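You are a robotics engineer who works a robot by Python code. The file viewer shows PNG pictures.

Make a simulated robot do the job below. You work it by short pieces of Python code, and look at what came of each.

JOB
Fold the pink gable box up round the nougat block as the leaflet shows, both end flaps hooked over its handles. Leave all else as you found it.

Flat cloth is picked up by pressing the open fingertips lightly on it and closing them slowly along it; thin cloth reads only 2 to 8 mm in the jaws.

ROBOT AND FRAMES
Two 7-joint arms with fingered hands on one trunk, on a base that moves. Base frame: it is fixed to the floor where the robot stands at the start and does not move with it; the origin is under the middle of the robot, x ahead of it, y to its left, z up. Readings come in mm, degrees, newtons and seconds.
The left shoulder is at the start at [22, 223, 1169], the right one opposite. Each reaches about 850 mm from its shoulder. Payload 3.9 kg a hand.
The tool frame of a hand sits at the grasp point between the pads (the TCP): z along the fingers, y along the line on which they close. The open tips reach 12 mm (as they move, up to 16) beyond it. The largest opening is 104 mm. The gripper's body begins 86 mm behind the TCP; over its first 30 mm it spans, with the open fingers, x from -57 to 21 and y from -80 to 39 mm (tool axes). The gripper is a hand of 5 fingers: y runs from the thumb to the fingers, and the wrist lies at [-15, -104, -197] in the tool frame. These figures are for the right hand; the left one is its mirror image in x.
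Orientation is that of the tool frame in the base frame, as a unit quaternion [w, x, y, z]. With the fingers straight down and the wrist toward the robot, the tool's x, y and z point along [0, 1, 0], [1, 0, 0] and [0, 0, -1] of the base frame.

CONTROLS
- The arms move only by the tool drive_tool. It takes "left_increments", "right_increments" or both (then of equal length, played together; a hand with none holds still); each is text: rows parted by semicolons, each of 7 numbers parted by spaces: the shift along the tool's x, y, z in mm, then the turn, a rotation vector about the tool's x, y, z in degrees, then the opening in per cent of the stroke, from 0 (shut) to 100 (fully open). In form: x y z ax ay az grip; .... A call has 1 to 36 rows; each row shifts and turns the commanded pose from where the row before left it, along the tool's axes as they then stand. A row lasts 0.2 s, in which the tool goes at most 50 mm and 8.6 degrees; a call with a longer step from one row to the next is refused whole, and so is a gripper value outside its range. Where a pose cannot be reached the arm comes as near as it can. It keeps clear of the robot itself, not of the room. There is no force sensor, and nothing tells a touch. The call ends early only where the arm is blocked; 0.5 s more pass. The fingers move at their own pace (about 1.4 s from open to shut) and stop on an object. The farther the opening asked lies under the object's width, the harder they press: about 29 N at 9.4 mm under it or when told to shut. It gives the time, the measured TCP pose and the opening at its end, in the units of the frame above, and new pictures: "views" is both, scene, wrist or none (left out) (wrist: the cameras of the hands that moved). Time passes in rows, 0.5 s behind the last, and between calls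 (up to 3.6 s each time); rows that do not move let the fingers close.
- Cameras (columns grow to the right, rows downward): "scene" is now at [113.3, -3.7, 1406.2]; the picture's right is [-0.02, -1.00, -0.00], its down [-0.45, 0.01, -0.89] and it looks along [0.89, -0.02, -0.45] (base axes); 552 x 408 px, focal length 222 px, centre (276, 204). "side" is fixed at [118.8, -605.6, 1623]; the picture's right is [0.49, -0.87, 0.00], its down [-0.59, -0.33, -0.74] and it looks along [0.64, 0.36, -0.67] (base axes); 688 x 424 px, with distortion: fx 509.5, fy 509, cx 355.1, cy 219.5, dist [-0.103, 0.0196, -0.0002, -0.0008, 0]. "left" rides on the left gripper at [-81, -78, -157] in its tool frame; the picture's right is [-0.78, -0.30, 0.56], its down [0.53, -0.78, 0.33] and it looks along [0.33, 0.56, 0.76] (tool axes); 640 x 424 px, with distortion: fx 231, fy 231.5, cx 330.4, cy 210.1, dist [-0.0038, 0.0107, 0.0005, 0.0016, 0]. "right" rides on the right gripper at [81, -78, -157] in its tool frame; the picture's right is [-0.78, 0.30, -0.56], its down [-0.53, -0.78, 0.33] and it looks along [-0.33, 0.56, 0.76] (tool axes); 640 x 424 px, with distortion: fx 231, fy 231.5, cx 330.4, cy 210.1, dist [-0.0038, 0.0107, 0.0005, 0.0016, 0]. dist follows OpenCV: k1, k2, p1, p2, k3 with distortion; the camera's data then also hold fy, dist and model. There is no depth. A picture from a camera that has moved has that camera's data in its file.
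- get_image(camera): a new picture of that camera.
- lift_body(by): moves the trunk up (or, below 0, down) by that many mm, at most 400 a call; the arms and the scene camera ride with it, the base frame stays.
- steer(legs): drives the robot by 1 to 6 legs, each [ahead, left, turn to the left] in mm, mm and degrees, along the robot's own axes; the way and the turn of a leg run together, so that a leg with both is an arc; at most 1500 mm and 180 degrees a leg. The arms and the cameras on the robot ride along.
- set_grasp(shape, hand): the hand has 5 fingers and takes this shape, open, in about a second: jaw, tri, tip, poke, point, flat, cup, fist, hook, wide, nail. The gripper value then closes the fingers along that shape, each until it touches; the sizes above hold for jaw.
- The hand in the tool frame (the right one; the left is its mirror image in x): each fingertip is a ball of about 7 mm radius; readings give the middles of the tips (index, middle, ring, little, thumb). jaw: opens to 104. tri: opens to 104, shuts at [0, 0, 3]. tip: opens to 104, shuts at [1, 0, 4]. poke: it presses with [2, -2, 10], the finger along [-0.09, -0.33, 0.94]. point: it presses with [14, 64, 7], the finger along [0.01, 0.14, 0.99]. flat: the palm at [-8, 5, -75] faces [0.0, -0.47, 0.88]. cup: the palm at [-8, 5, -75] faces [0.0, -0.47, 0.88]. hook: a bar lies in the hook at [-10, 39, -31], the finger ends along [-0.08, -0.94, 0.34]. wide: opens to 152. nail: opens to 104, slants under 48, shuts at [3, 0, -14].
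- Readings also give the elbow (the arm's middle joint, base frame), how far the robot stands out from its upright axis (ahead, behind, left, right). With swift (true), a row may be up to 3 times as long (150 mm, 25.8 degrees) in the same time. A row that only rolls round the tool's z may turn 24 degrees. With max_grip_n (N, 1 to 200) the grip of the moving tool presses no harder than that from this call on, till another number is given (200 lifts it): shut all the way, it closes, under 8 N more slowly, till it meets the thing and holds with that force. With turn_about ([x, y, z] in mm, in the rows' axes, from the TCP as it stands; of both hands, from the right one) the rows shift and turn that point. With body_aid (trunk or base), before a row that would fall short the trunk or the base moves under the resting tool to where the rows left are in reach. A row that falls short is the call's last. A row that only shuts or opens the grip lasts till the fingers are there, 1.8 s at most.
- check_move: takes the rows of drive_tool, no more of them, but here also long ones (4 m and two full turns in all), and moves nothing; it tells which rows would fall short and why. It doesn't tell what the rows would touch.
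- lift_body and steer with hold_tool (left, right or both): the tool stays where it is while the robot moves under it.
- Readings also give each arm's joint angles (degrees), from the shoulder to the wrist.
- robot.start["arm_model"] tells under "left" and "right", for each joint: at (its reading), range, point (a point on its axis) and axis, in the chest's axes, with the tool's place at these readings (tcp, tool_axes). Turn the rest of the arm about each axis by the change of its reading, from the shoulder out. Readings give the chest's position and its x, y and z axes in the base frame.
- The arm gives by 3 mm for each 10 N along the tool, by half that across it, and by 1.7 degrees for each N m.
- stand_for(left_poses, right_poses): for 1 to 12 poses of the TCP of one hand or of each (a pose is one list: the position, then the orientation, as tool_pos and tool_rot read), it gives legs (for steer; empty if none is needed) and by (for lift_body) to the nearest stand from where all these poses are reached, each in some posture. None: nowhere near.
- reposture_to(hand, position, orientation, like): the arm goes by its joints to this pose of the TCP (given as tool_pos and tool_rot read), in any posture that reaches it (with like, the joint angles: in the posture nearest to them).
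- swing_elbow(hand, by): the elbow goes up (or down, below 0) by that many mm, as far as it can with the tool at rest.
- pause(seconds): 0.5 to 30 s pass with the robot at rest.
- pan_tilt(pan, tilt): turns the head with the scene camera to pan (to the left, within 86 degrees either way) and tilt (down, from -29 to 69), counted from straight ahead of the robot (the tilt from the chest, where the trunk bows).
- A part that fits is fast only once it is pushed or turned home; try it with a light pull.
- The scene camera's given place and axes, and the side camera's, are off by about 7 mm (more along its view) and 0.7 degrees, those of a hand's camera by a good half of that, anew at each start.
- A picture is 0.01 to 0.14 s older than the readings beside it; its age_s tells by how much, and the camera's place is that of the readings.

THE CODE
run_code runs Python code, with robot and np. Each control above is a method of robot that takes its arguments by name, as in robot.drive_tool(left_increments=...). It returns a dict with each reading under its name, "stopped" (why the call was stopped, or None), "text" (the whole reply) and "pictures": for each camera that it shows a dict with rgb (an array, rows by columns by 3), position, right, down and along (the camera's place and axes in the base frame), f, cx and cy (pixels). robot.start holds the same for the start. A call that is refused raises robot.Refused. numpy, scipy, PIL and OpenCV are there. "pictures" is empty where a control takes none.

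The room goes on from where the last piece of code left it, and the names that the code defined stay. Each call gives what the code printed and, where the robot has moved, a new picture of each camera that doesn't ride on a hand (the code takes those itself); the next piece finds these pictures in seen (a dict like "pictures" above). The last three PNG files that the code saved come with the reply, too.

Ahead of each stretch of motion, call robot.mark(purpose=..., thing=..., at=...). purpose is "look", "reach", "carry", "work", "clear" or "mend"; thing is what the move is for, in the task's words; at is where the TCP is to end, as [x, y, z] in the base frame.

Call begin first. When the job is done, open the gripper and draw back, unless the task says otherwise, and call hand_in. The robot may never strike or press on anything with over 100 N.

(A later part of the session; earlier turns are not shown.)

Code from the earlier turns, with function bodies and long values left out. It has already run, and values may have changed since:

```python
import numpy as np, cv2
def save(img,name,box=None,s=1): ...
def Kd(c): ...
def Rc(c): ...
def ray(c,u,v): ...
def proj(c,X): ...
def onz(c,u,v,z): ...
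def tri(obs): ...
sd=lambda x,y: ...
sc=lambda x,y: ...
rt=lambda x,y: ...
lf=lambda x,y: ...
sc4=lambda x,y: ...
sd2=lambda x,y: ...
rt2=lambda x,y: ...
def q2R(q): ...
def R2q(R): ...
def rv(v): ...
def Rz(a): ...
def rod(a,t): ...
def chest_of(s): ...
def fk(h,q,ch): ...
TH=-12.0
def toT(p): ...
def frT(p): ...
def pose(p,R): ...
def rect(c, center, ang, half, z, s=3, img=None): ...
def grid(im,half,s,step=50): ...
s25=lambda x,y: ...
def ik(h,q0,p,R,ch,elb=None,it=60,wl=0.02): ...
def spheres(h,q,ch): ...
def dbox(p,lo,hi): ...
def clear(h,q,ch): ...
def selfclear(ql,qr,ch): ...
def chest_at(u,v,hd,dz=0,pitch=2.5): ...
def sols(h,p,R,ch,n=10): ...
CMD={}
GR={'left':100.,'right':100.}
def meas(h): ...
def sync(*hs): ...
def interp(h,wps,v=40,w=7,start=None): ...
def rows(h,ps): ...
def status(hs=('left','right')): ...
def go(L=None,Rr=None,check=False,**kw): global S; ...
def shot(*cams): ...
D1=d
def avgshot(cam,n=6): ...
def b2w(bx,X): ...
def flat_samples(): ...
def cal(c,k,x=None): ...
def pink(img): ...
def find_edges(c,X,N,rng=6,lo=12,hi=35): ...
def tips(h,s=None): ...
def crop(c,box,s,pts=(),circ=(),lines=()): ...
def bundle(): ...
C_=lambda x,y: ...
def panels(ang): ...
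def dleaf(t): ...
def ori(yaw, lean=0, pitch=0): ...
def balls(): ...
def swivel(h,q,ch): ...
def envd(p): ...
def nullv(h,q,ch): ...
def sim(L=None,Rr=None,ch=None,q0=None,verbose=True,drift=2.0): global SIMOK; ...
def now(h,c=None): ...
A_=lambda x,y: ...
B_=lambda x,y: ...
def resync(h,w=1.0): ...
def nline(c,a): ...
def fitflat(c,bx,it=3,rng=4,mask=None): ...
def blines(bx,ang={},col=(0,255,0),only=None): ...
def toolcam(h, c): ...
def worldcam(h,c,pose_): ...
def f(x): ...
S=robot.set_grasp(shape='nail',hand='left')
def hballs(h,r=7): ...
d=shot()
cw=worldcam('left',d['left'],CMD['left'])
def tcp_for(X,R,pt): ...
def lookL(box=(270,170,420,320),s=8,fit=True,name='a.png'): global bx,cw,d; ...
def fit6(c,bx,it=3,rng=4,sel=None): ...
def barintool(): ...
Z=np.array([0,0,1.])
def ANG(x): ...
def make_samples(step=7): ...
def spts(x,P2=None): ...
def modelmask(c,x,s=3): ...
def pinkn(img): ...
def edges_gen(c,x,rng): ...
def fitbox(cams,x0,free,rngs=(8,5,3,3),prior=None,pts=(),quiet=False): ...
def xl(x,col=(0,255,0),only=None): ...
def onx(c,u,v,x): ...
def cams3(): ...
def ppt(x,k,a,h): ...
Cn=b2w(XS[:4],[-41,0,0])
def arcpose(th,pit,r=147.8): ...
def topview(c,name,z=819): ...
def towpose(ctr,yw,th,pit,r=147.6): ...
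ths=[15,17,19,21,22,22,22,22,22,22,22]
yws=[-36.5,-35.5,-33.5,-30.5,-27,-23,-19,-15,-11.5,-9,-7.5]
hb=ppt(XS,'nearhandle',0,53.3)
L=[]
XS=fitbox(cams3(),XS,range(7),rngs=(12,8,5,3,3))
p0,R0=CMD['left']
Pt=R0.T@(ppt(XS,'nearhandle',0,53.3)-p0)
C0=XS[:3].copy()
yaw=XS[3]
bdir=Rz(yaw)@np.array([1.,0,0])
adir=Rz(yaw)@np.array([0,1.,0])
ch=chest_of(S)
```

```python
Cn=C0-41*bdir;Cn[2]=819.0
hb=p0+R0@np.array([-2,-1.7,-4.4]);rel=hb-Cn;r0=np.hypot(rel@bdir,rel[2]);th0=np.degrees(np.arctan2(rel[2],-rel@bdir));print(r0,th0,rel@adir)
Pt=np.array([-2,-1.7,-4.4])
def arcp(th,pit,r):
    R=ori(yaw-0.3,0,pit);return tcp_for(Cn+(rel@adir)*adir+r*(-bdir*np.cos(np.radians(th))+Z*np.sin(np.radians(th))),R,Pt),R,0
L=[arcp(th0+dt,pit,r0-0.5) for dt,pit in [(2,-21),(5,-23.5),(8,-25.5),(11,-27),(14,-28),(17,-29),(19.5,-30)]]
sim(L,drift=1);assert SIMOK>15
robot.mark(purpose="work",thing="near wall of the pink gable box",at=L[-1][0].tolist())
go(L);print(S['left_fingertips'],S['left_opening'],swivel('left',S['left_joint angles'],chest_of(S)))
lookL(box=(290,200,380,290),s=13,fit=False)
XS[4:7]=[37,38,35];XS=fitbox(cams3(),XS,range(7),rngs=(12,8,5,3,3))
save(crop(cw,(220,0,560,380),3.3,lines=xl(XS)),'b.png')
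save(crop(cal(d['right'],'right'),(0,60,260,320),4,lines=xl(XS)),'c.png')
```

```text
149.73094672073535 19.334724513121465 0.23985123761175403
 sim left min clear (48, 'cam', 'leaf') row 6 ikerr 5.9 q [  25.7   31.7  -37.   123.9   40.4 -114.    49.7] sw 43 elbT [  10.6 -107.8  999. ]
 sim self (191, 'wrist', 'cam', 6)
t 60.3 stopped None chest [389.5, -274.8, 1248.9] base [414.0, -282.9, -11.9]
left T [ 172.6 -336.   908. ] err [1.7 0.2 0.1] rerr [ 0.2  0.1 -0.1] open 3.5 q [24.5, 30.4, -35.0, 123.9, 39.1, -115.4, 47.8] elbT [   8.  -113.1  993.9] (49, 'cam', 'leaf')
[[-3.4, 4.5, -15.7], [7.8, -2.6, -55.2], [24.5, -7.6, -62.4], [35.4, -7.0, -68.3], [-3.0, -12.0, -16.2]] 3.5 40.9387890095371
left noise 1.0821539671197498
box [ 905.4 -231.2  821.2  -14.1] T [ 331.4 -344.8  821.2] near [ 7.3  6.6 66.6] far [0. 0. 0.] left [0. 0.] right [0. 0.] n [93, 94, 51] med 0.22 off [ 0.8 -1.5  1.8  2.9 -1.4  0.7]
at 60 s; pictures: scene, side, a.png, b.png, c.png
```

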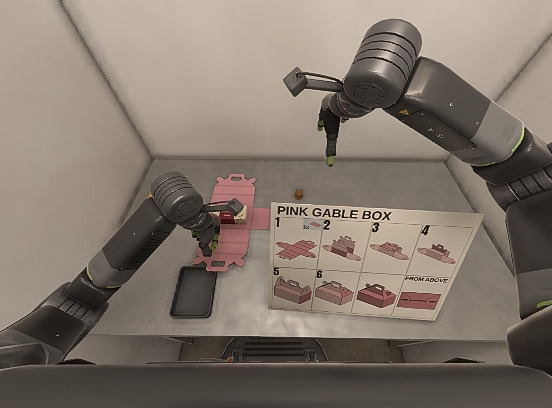

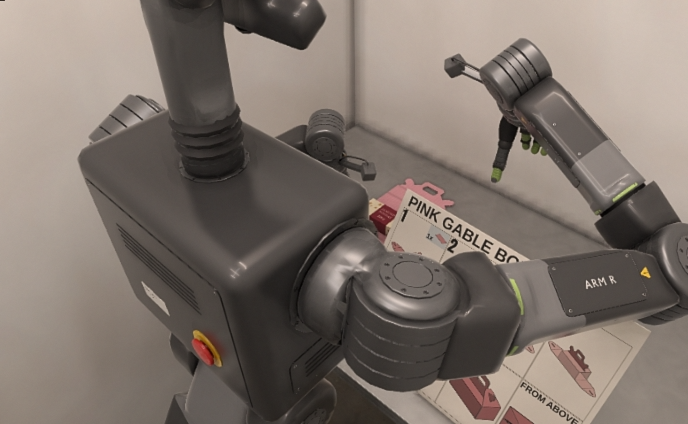

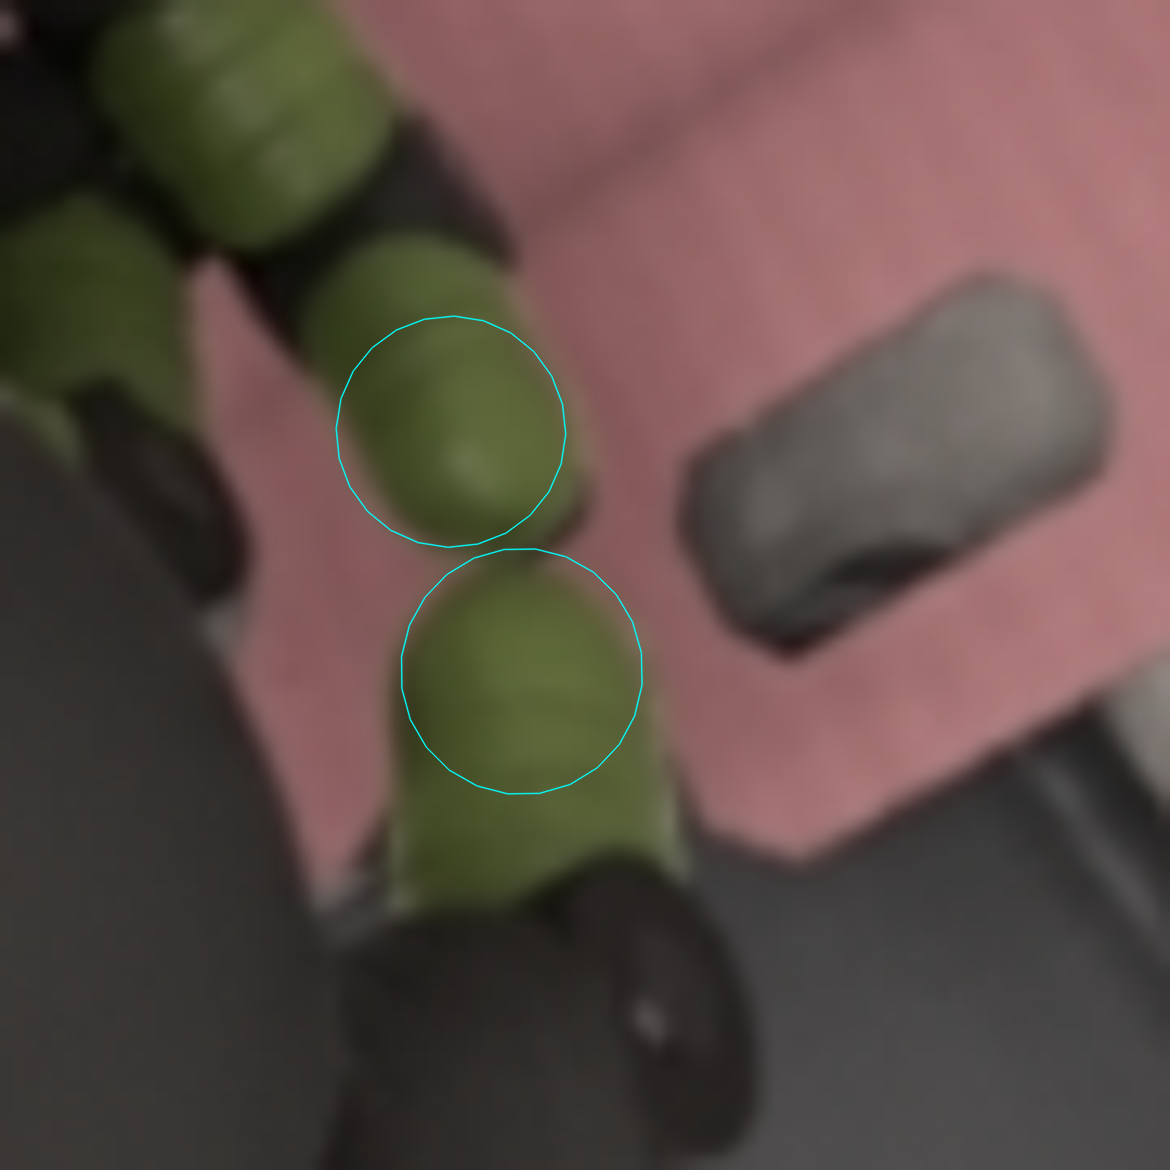

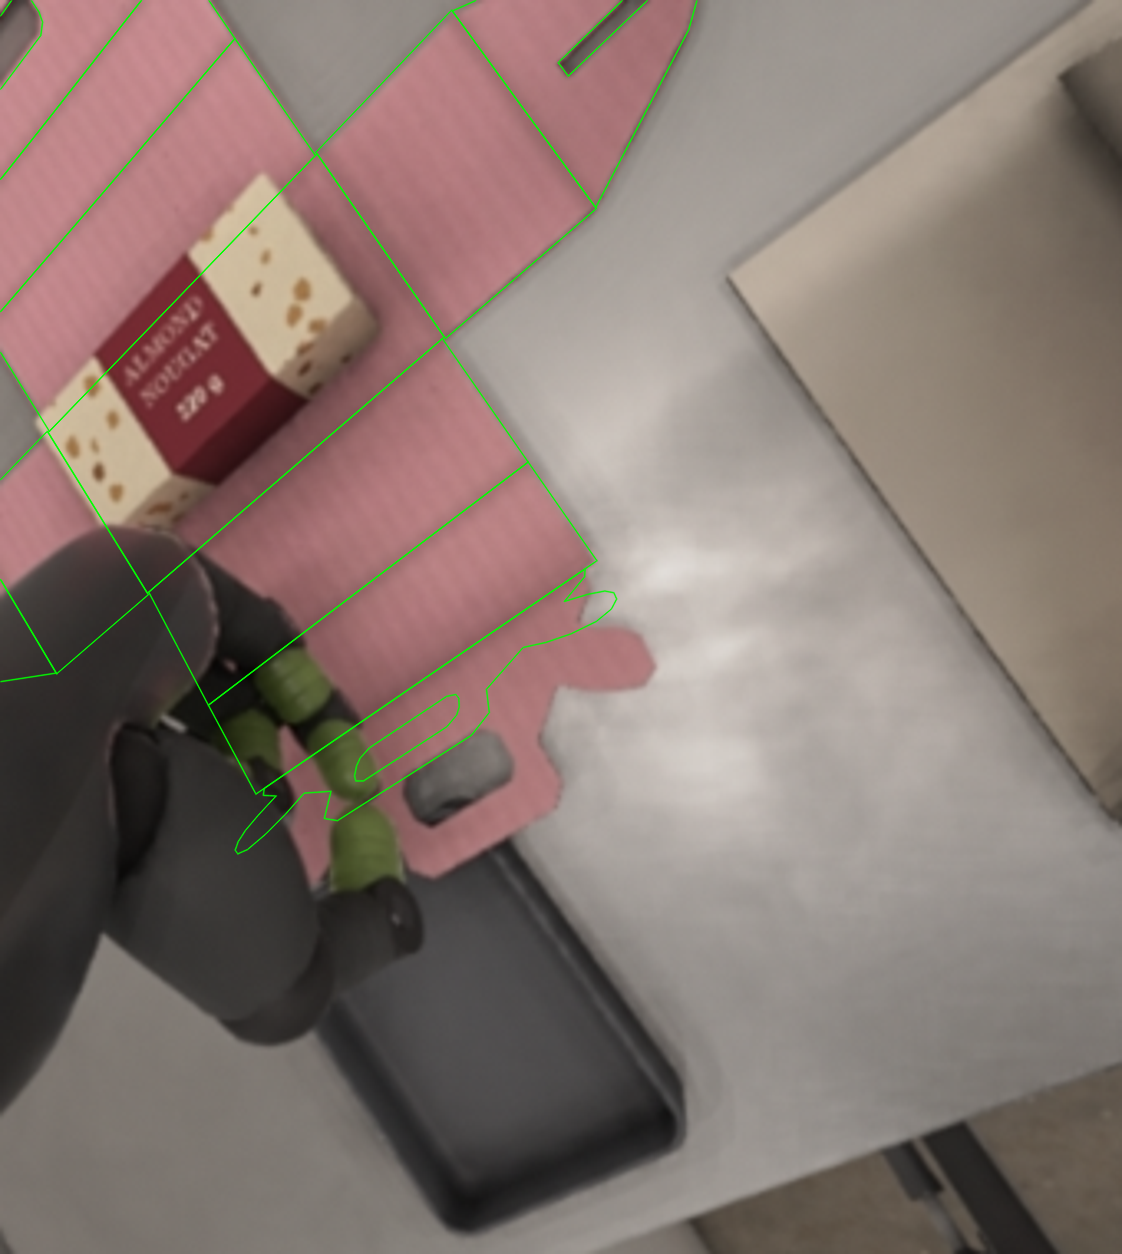

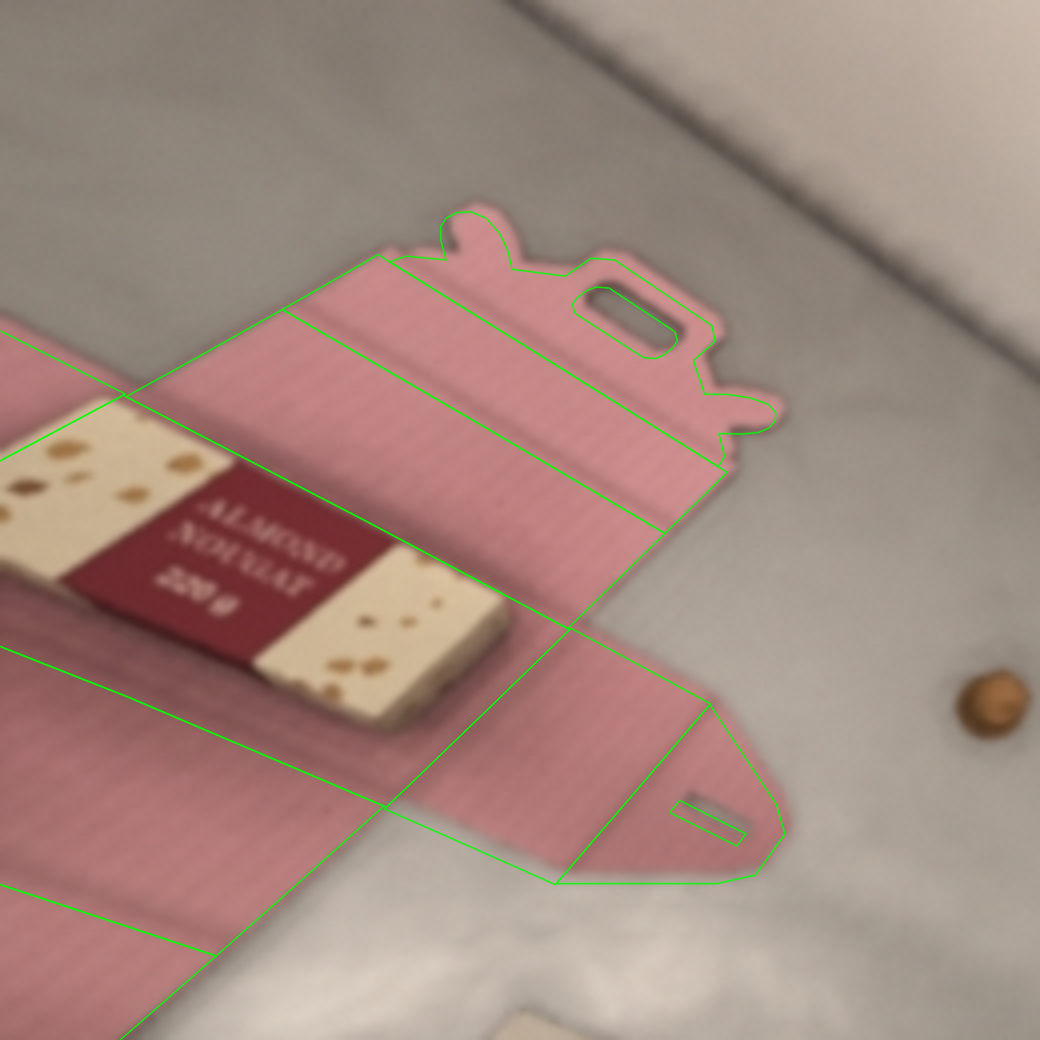

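```python
XS[2]=819;XS[4:7]=[7,8,10];XS=fitbox(cams3(),XS,range(7),rngs=(8,5,3,3))
save(crop(cw,(220,0,560,380),3.3,lines=xl(XS)),'b.png')
save(crop(cal(d['scene'],'scene'),(150,160,290,330),7,lines=xl(XS)),'c.png')
print([toT(ppt(XS,'nearhandle',a,h)) for a,h in [(0,60),(23,60),(65,41),(0,0)]])
print('tray',[toT(tri([(cal(D1['left'],'left'),x/2,y/2),(cal(D1['right'],'right'),x2/2,y2/2)])[0]) for x,y,x2,y2 in [(886,494,233,424),(1018,427,351,485),(1204,627,220,634),(1014,684,54,580)]])
```

```text
box [ 905.6 -231.2  821.   -14.1] T [ 331.5 -344.8  821. ] near [ 6.4 10.4 16.3] far [0. 0. 0.] left [0. 0.] right [0. 0.] n [117, 124, 50] med 0.18 off [ 1.7 -1.6  1.   2.7 -1.4  0.8]
[array([ 139.5, -337.7,  851.2]), array([ 140.3, -314.7,  851.2]), array([ 160.1, -273.4,  845.9]), array([ 197. , -339.8,  834.3])]
tray [array([ 151., -242.,  836.]), array([ 148.3, -331.1,  840.3]), array([  30.4, -326.3,  853.2]), array([  31.2, -243.1,  851.8])]
at 60 s; pictures: b.png, c.png
```

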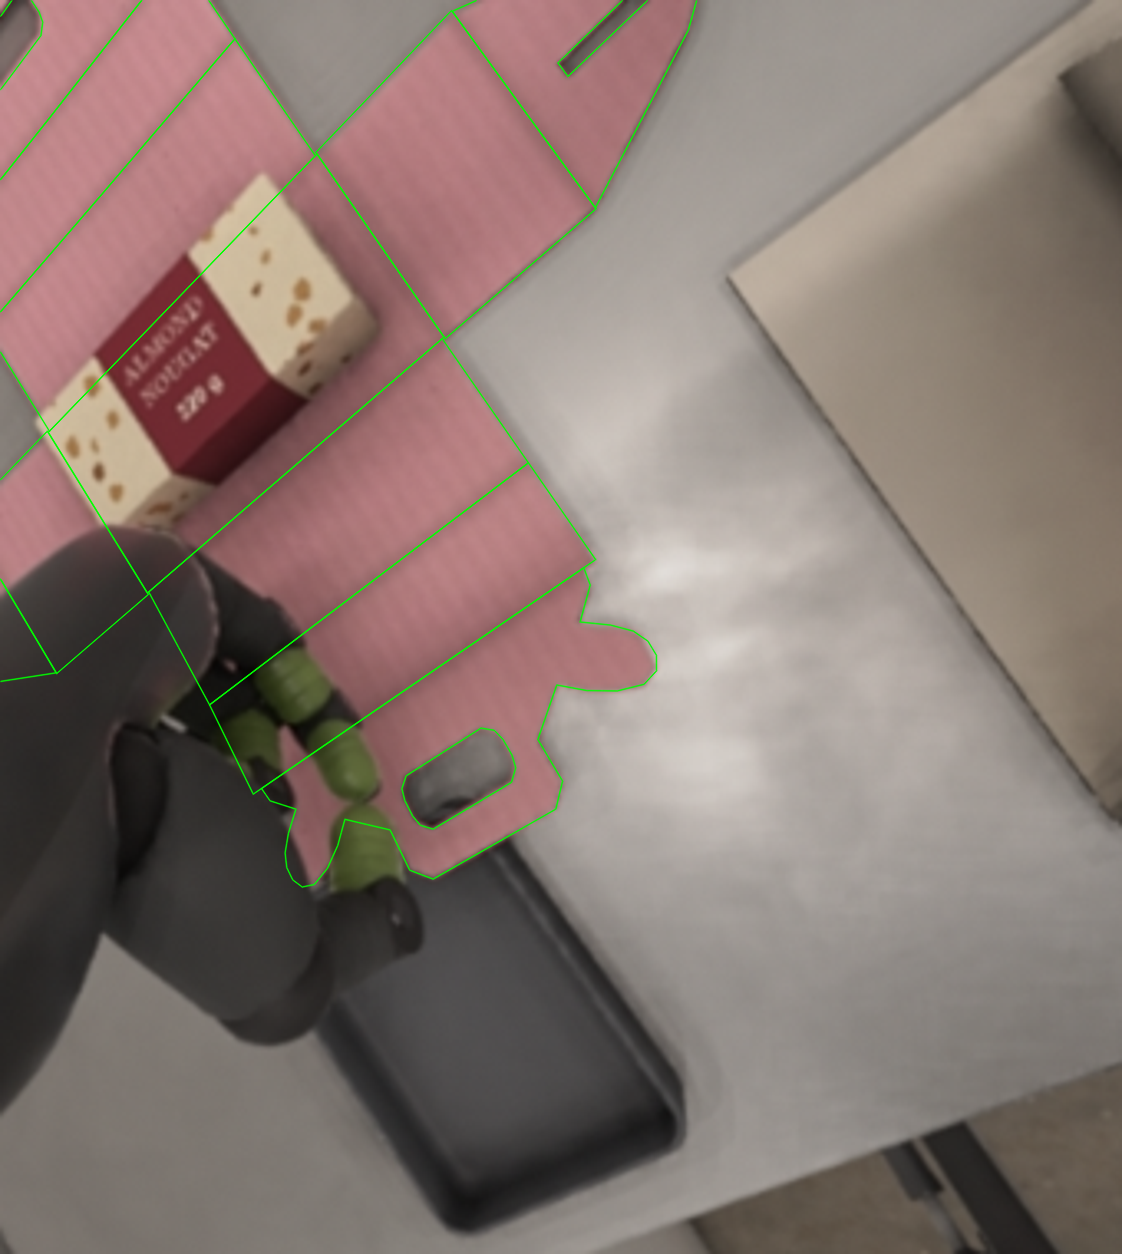

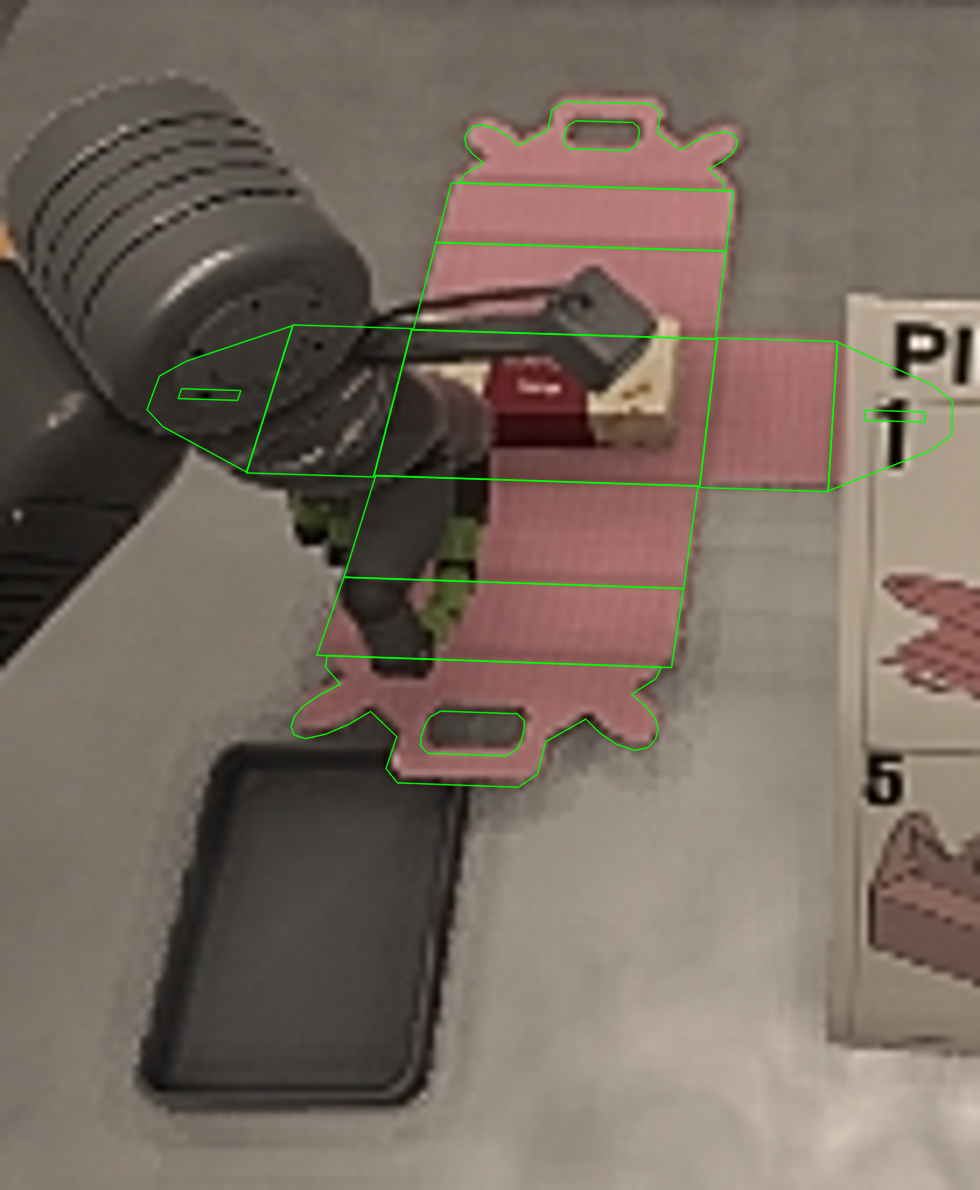

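```python
XS[2]=819;yaw=XS[3];bdir=Rz(yaw)@np.array([1.,0,0]);adir=Rz(yaw)@np.array([0,1.,0])
fb=b2w(XS[:4],[188.9,0,0]);Rf_=ori(yaw,0,-2)
pgf=tcp_for(fb,Rf_,[-2.8,0,-5])
p0,R0=CMD['left'];GR['left']=21
L=interp('left',[(p0+70*bdir+5*Z,ori(yaw,0,-18),21,3),(pgf-130*bdir+80*Z,ori(yaw,0,-5),21,4),(pgf-40*bdir+55*Z,Rf_,21,3),(pgf+22*Z,Rf_,21,2)])
sim(L,drift=0.5);go(L,check=True);assert SIMOK>15
robot.mark(purpose="reach",thing="far handle of the pink gable box",at=pgf.tolist())
go(L);print(S['left_fingertips'],S['left_opening'],swivel('left',S['left_joint angles'],chest_of(S)))
lookL(box=(240,130,440,330),s=6,fit=False)
XS=fitbox(cams3(),XS,range(7),rngs=(8,5,3,3))
x,T,n,e=fit6(cw,XS[:4],sel=lambda X:X[0]>-42);b_=T(x,np.array([188.9,0,0.]));print(x,n,e,'bar in tool',CMD['left'][1].T@(b_-CMD['left'][0]))
```

```text
sim left min clear (47, 'cam', 'leaf') row 1 ikerr 0 q [ 53.1  11.1 -46.   48.4  26.1 -55.5  26.4] sw 44 elbT [ 141.8 -221.7 1064.4]
 sim self (182, 'cam', 'cam', 2)
every row is in reach
left fingertips at the last pose, as now bent (base frame): [[1094.0, -279.0, 852.0], [1091.0, -266.0, 892.0], [1093.0, -249.0, 899.0], [1095.0, -238.0, 904.0], [1079.0, -274.0, 853.0]]
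t 63.3 stopped None chest [390.1, -274.4, 1249.8] base [414.0, -282.9, -11.9]
left T [ 523.3 -349.4  837.6] err [ 2.9 -1.2  1.6] rerr [ 0.1 -0.   0. ] open 22.3 q [53.0, 10.8, -44.8, 48.5, 25.3, -55.7, 25.9] elbT [ 140.9 -224.2 1061.2] (45, 'hand', 'bwall')
[[-3.0, 18.1, -14.4], [9.1, -4.6, -46.6], [24.9, -7.3, -55.5], [36.3, -7.9, -61.1], [-3.2, -19.7, -15.0]] 22.3 43.272340392835815
left noise 4.887166619721395
box [ 906.6 -230.5  819.7  -14.1] T [ 332.3 -343.9  819.7] near [ 6.  11.7 14.9] far [0. 0. 0.] left [0. 0.] right [0. 0.] n [44, 158, 60] med 0.16 off [ 1.9 -2.2  0.5  2.2 -1.7  1. ]
[ 906.6 -230.2  818.6  -14.3    0.2   -0.4] 27 0.08828831128243882 bar in tool [-2.2  1.5 16.1]
at 63 s; pictures: scene, side, a.png
```

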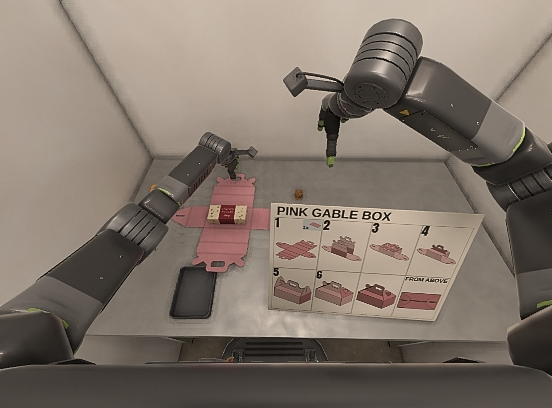

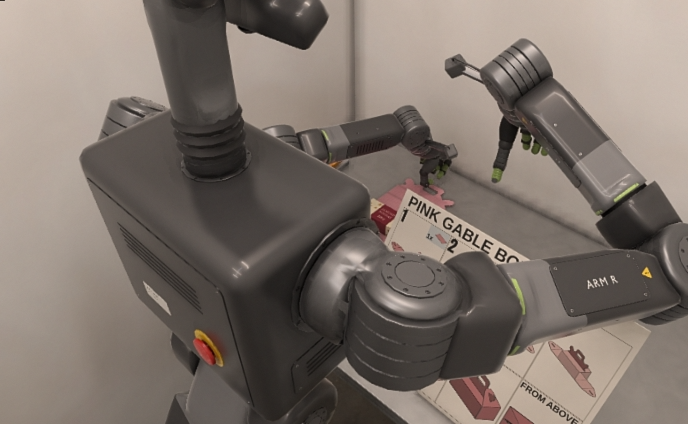

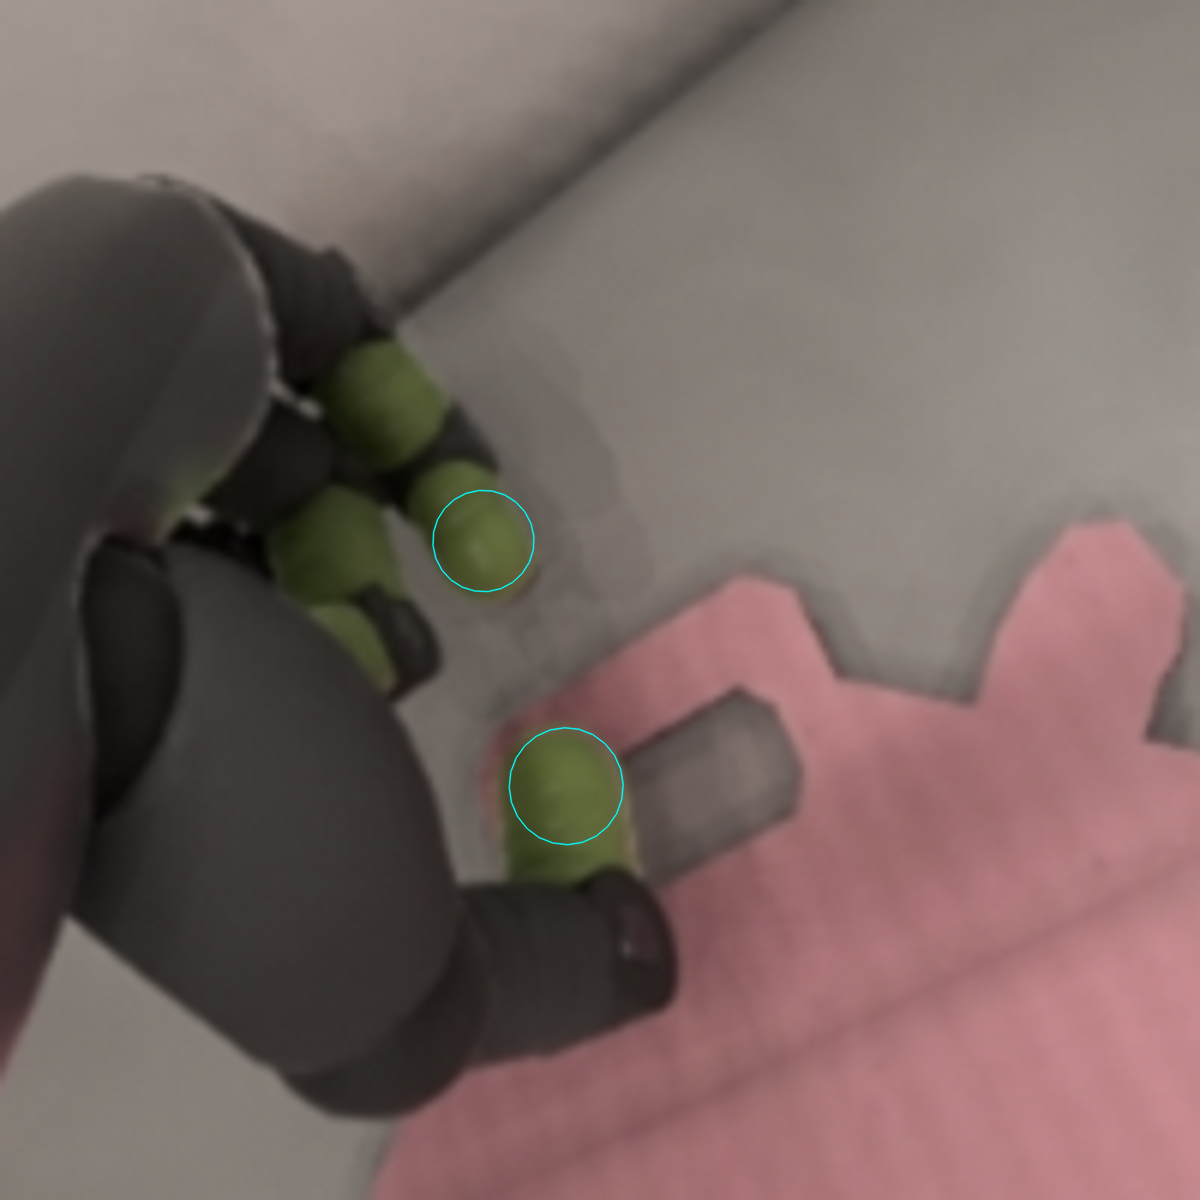

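```python
pgf=tcp_for(b_,Rf_,[-2.8,-1.0,-7.8])
go(interp('left',[(pgf+6*Z,Rf_,21,2),(pgf,Rf_,21,2)]));print(S['left_fingertips'],S['left_opening'])
lookL(box=(290,200,380,290),s=13,fit=False,name='b.png')
x,T,n,e=fit6(cw,XS[:4],sel=lambda X:X[0]>-42);b2_=T(x,np.array([188.9,0,0.]));print(x,n,e,'bar in tool',CMD['left'][1].T@(b2_-CMD['left'][0]))
robot.mark(purpose="work",thing="far wall of the pink gable box",at=pgf.tolist())
go(interp('left',[(pgf,Rf_,0,1)]),max_grip_n=5);print(S['left_fingertips'],S['left_opening'])
lookL(box=(290,200,380,290),s=13,fit=False)
```

```text
t 64.3 stopped None chest [389.7, -274.3, 1249.8] base [414.0, -282.9, -11.9]
left T [ 524.7 -347.7  813. ] err [2.9 0.  1. ] rerr [-0.  -0.3  0. ] open 22.6 q [52.7, 9.0, -44.9, 42.9, 25.0, -51.0, 24.7] elbT [ 139.1 -230.2 1059.9] (28, 'hand', 'table')
[[-3.0, 18.1, -14.4], [9.1, -4.6, -46.6], [24.9, -7.3, -55.5], [36.3, -7.9, -61.1], [-3.2, -19.7, -15.0]] 22.6
left noise 4.83494125790795
[ 906.9 -230.4  819.8  -14.3   -0.2    0.1] 21 0.07738284919004158 bar in tool [-2.9 -0.6 -7.5]
t 66.0 stopped None chest [389.6, -275.1, 1249.0] base [414.0, -282.9, -11.9]
left T [ 524.3 -347.8  813.1] err [2.5 0.  1.1] rerr [-0.  -0.3  0. ] open 9.3 q [52.7, 9.0, -44.9, 42.9, 25.0, -51.1, 24.7] elbT [ 139.1 -230.2 1059.9] (27, 'hand', 'table')
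[[-3.3, 9.1, -14.2], [9.0, -4.2, -54.3], [25.4, -8.2, -62.7], [35.6, -7.6, -66.9], [-3.1, -14.0, -14.6]] 9.3
left noise 3.1016023456260924
at 66 s; pictures: scene, side, b.png, a.png
```

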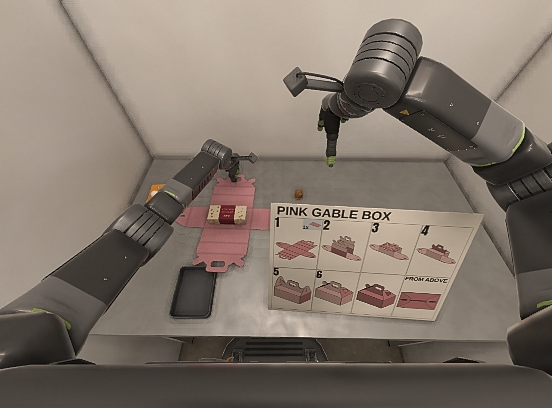

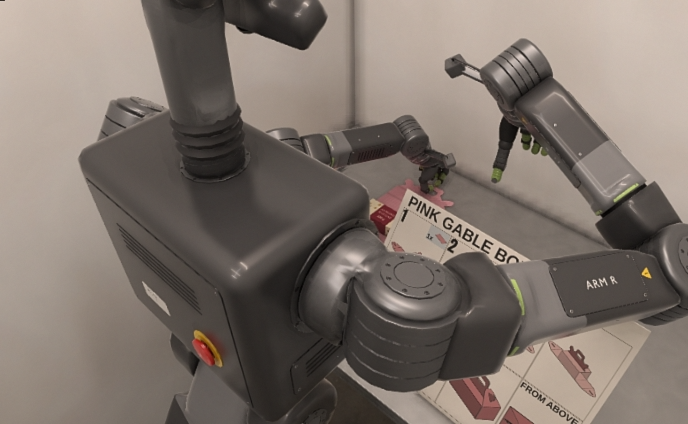

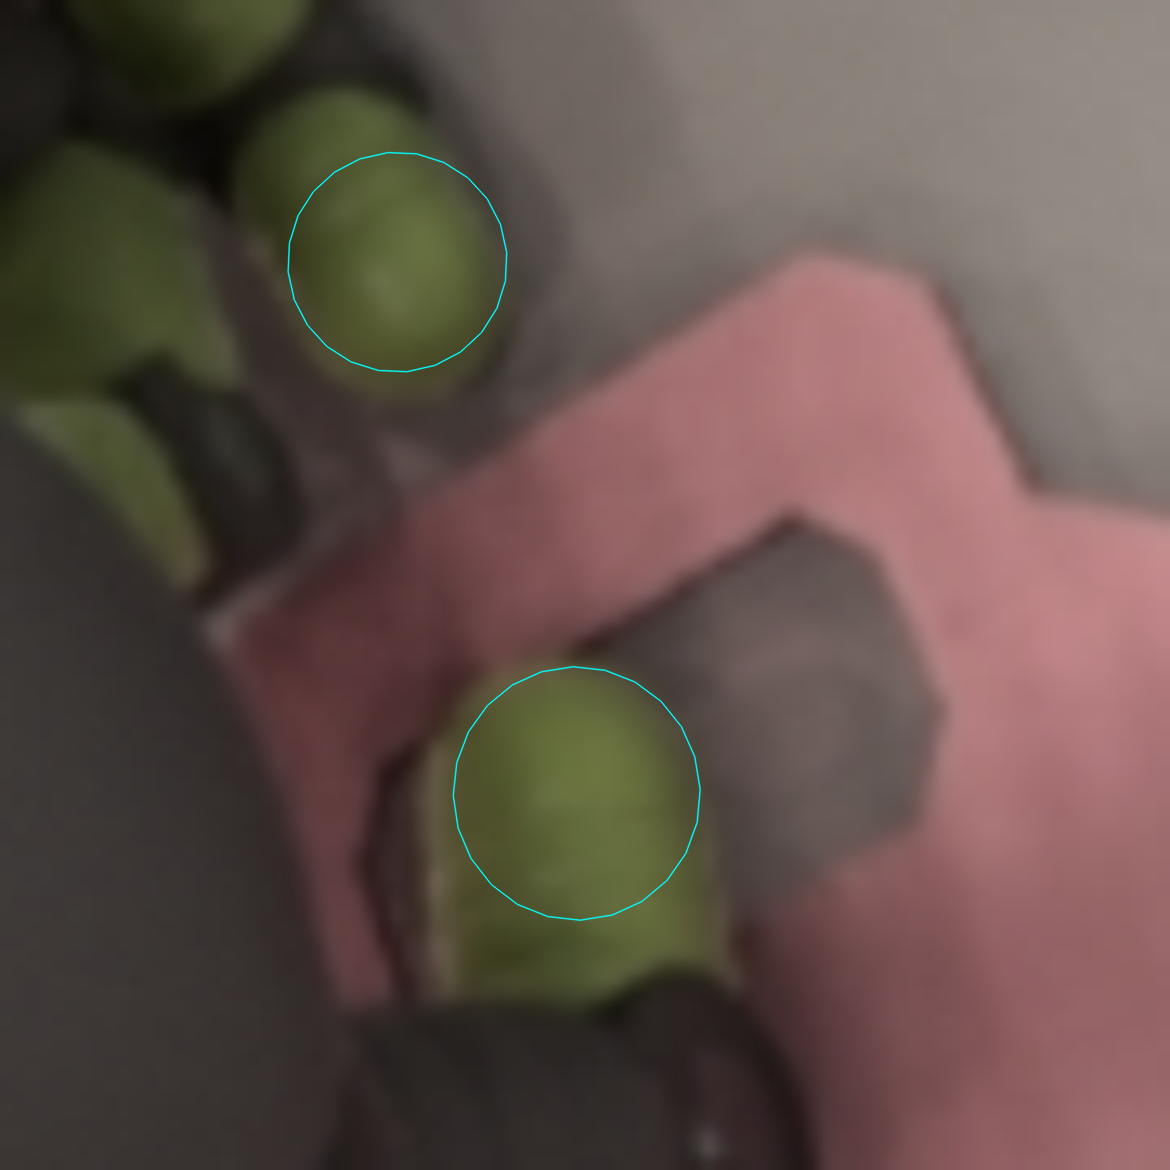

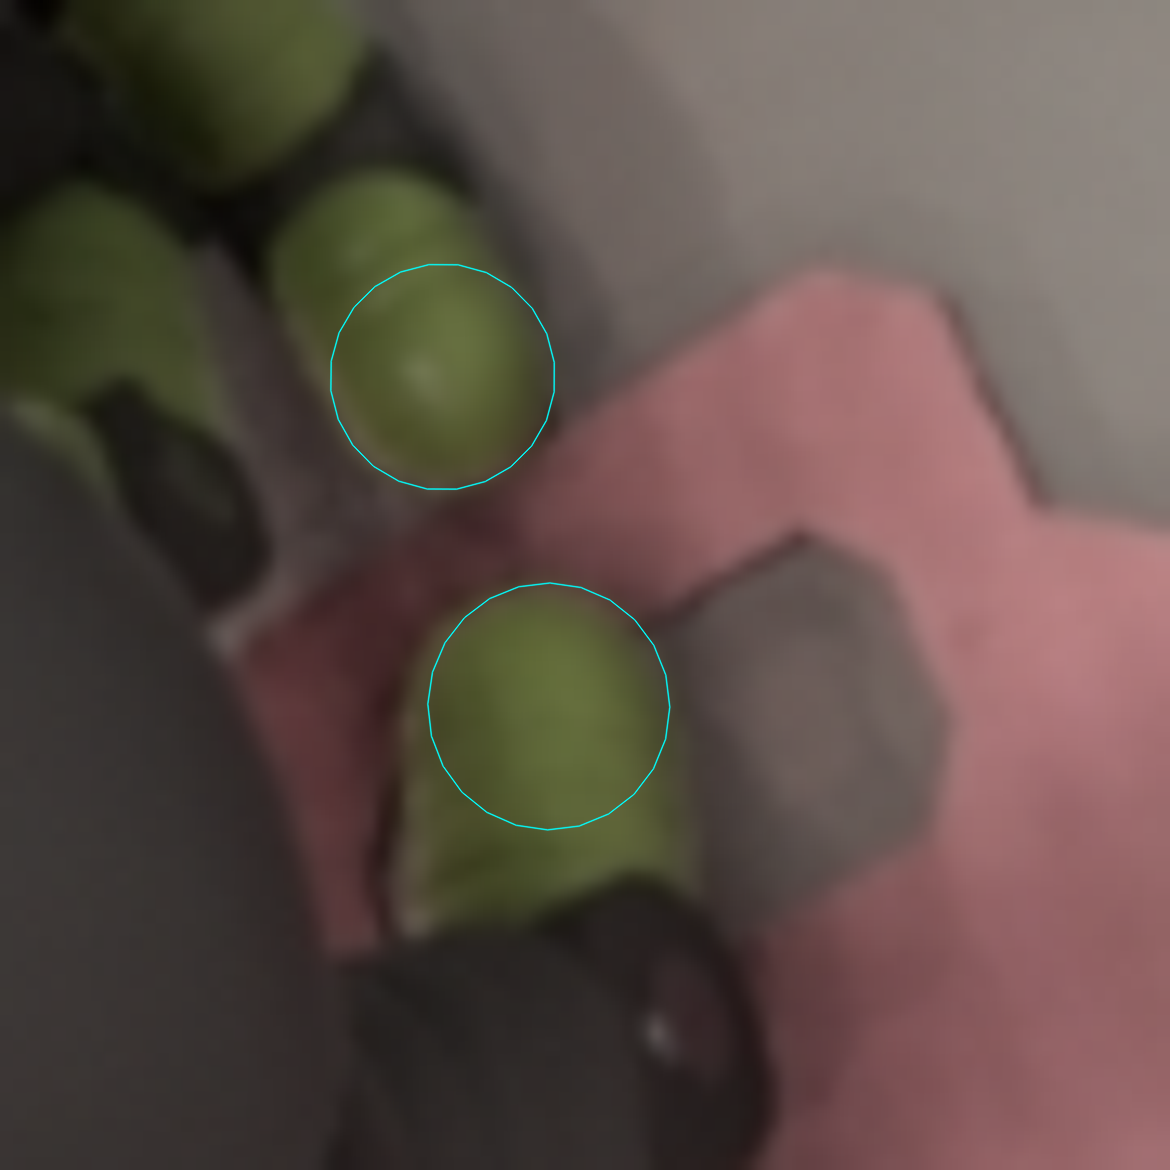

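```python
p0,R0=CMD['left'];yaw=XS[3]
hbf=b2_.copy();Cf=hbf-147.9*bdir
def rotpose(p0,R0,C,axis,ang,extra=0,pt=None,shrink=0):
    Q=rv(np.array(axis)*ang);X=pt;X2=C+Q@(X-C)*(1-shrink/np.linalg.norm(X-C));R=rv(np.array(axis)*(ang+extra))@R0
    return X2-R@(R0.T@(X-p0)),R,0
F0=(p0.copy(),R0.copy())
L=[rotpose(*F0,Cf,-adir,t,0.15*t,hbf,0.2) for t in (0.7,1.5,3,5,7.5,10,12)]
print([toT(p) for p,R,g in L][-1]);sim(L,drift=0.5);assert SIMOK>15
robot.mark(purpose="work",thing="far wall of the pink gable box",at=L[-1][0].tolist())
go(L);print(S['left_fingertips'],S['left_opening'])
lookL(box=(290,200,380,290),s=13,fit=False)
XS[7:10]=[10,12,14];XS=fitbox(cams3(),XS,range(10),rngs=(8,5,3,3))
```

```text
[ 520.2 -348.3  843. ]
 sim left min clear (27, 'hand', 'table') row 0 ikerr 0 q [ 45.6  17.2 -48.2  63.   13.3 -47.4  39.6] sw 47 elbT [ 110.2 -188.3 1035.6]
 sim self (240, 'cam', 'hand', 6)
t 68.0 stopped None chest [390.4, -273.6, 1249.3] base [414.0, -282.9, -11.9]
left T [ 521.8 -347.3  843.6] err [1.8 0.6 0.6] rerr [0.3 0.1 0.1] open 9.0 q [45.1, 16.6, -46.3, 63.1, 12.6, -47.9, 38.2] elbT [ 108.1 -191.7 1032.5] (59, 'hand', 'table')
[[-3.3, 9.1, -14.2], [8.8, -2.7, -57.8], [25.3, -6.4, -64.1], [37.3, -6.1, -68.8], [-3.1, -14.0, -14.6]] 9.0
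left noise 2.0694850397440243
box [ 906.5 -231.1  819.4  -13.9] T [ 332.4 -344.5  819.4] near [ 7.9 11.2 14.7] far [ 8.2 12.6 13.7] left [0. 0.] right [0. 0.] n [35, 146, 73] med 0.13 off [ 0.5 -1.1  0.1  1.7 -1.8 -0.2]
at 68 s; pictures: scene, side, a.png
```

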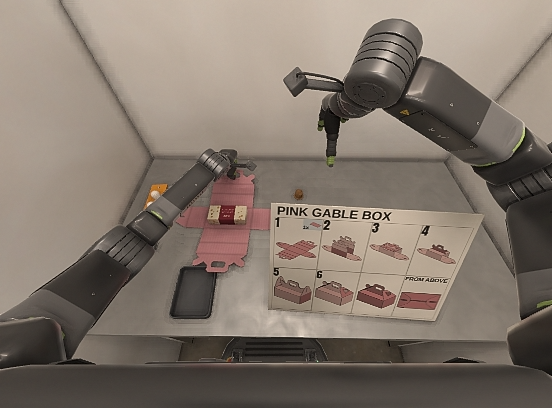

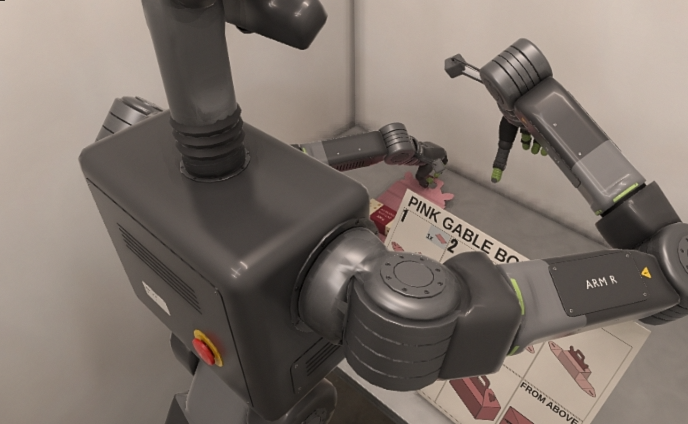

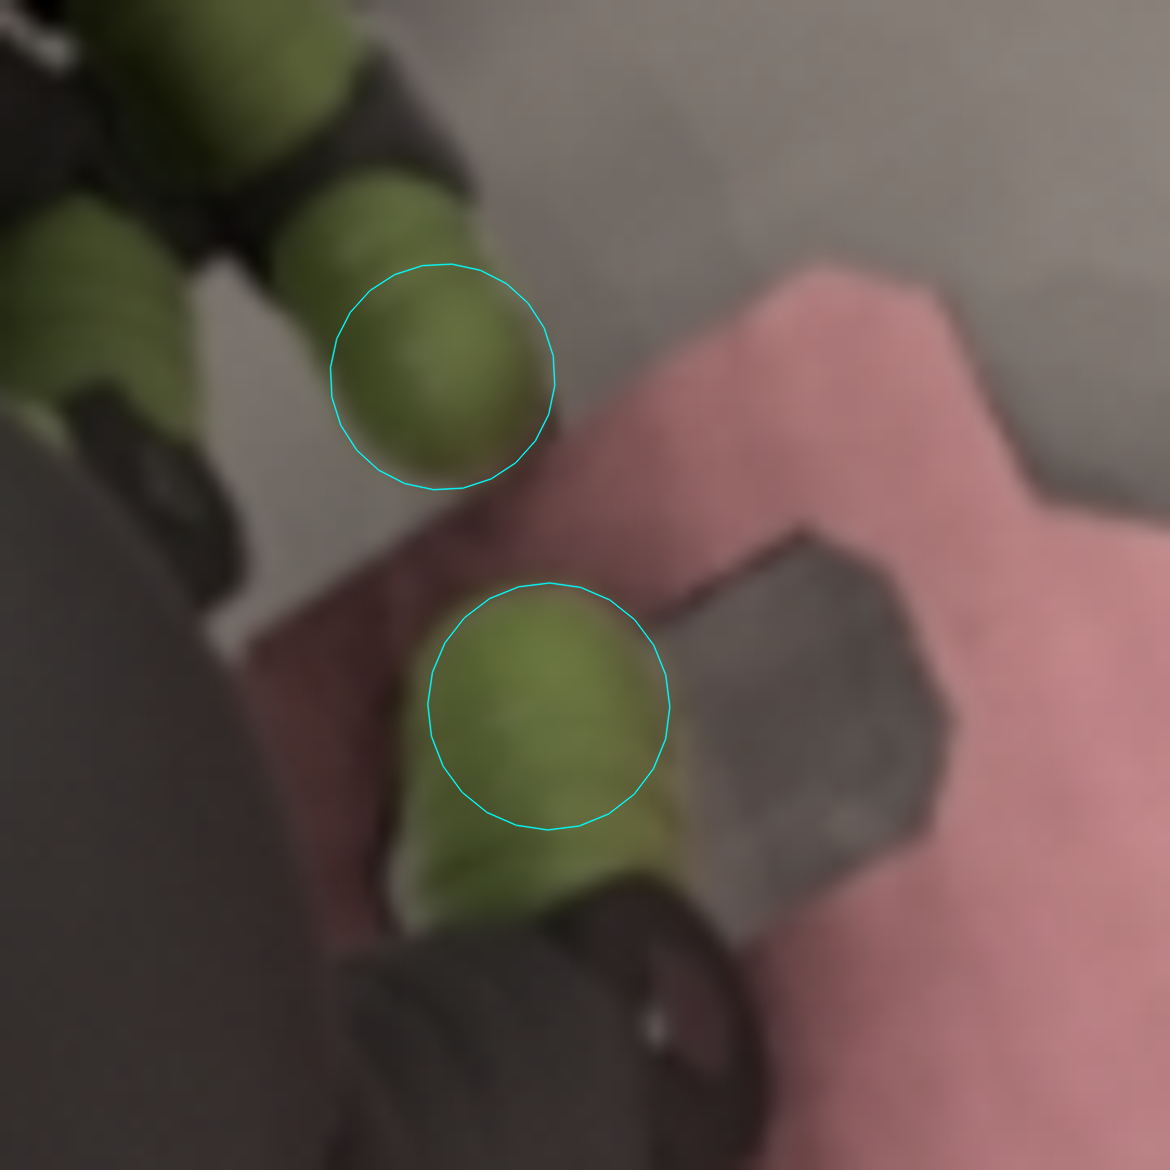

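```python
def farpose(t): return rotpose(*F0,Cf,-adir,t,min(0.22*t,7),hbf,min(0.03*t,1.0))
full=[farpose(t) for t in np.arange(15,66,3.5)]
sim(full,drift=0.5)
L=[farpose(t) for t in (14,17,20.5,24,27.5,31,34.5,37.5,40)]
sim(L,drift=0.5);assert SIMOK>15
robot.mark(purpose="work",thing="far wall of the pink gable box",at=L[-1][0].tolist())
go(L);print(S['left_fingertips'],S['left_opening'],swivel('left',S['left_joint angles'],chest_of(S)))
lookL(box=(200,100,640,424),s=3,fit=False)
XS[7:10]=[33,41,47];XS=fitbox(cams3(),XS,range(10),rngs=(8,5,3,3))
save(crop(cal(d['right'],'right'),(0,60,260,320),4,lines=xl(XS)),'c.png')
```

```text
sim left min clear (38, 'wrist', 'table') row 14 ikerr 0 q [ 13.5  19.4 -34.4  88.1 -98.9 -33.9 118.3] sw 33 elbT [ -37.1 -171.4  948.5]
 sim self (236, 'cam', 'hand', 1)
 sim left min clear (61, 'hand', 'table') row 0 ikerr 0 q [ 25.   20.3 -38.1  85.1 -39.  -33.1  70.7] sw 38 elbT [  20.3 -167.1  973. ]
 sim self (236, 'cam', 'hand', 1)
t 70.7 stopped None chest [389.4, -274.4, 1250.1] base [414.0, -282.9, -11.9]
left T [ 493.1 -347.3  911. ] err [ 1.2 -0.3  1.9] rerr [ 0.1 -0.2 -0.1] open 8.9 q [22.8, 17.4, -32.8, 85.0, -38.1, -30.4, 64.7] elbT [   9.6 -184.8  964.3] (77, 'upper', 'tray')
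[[-3.6, 10.5, -13.4], [8.8, -2.7, -57.8], [25.3, -6.4, -64.1], [37.3, -6.1, -68.8], [-3.1, -14.0, -14.6]] 8.9 31.935421827052213
left noise 4.048853633594349
box [ 905.  -230.2  821.   -14.2] T [ 330.8 -344.   821. ] near [ 4.8 11.6 15.2] far [32.3 39.  44.1] left [0. 0.] right [0. 0.] n [34, 104, 63] med 0.14 off [-1.1 -1.3 -0.1  0.1 -1.9  0.1]
at 71 s; pictures: scene, side, a.png, c.png
```

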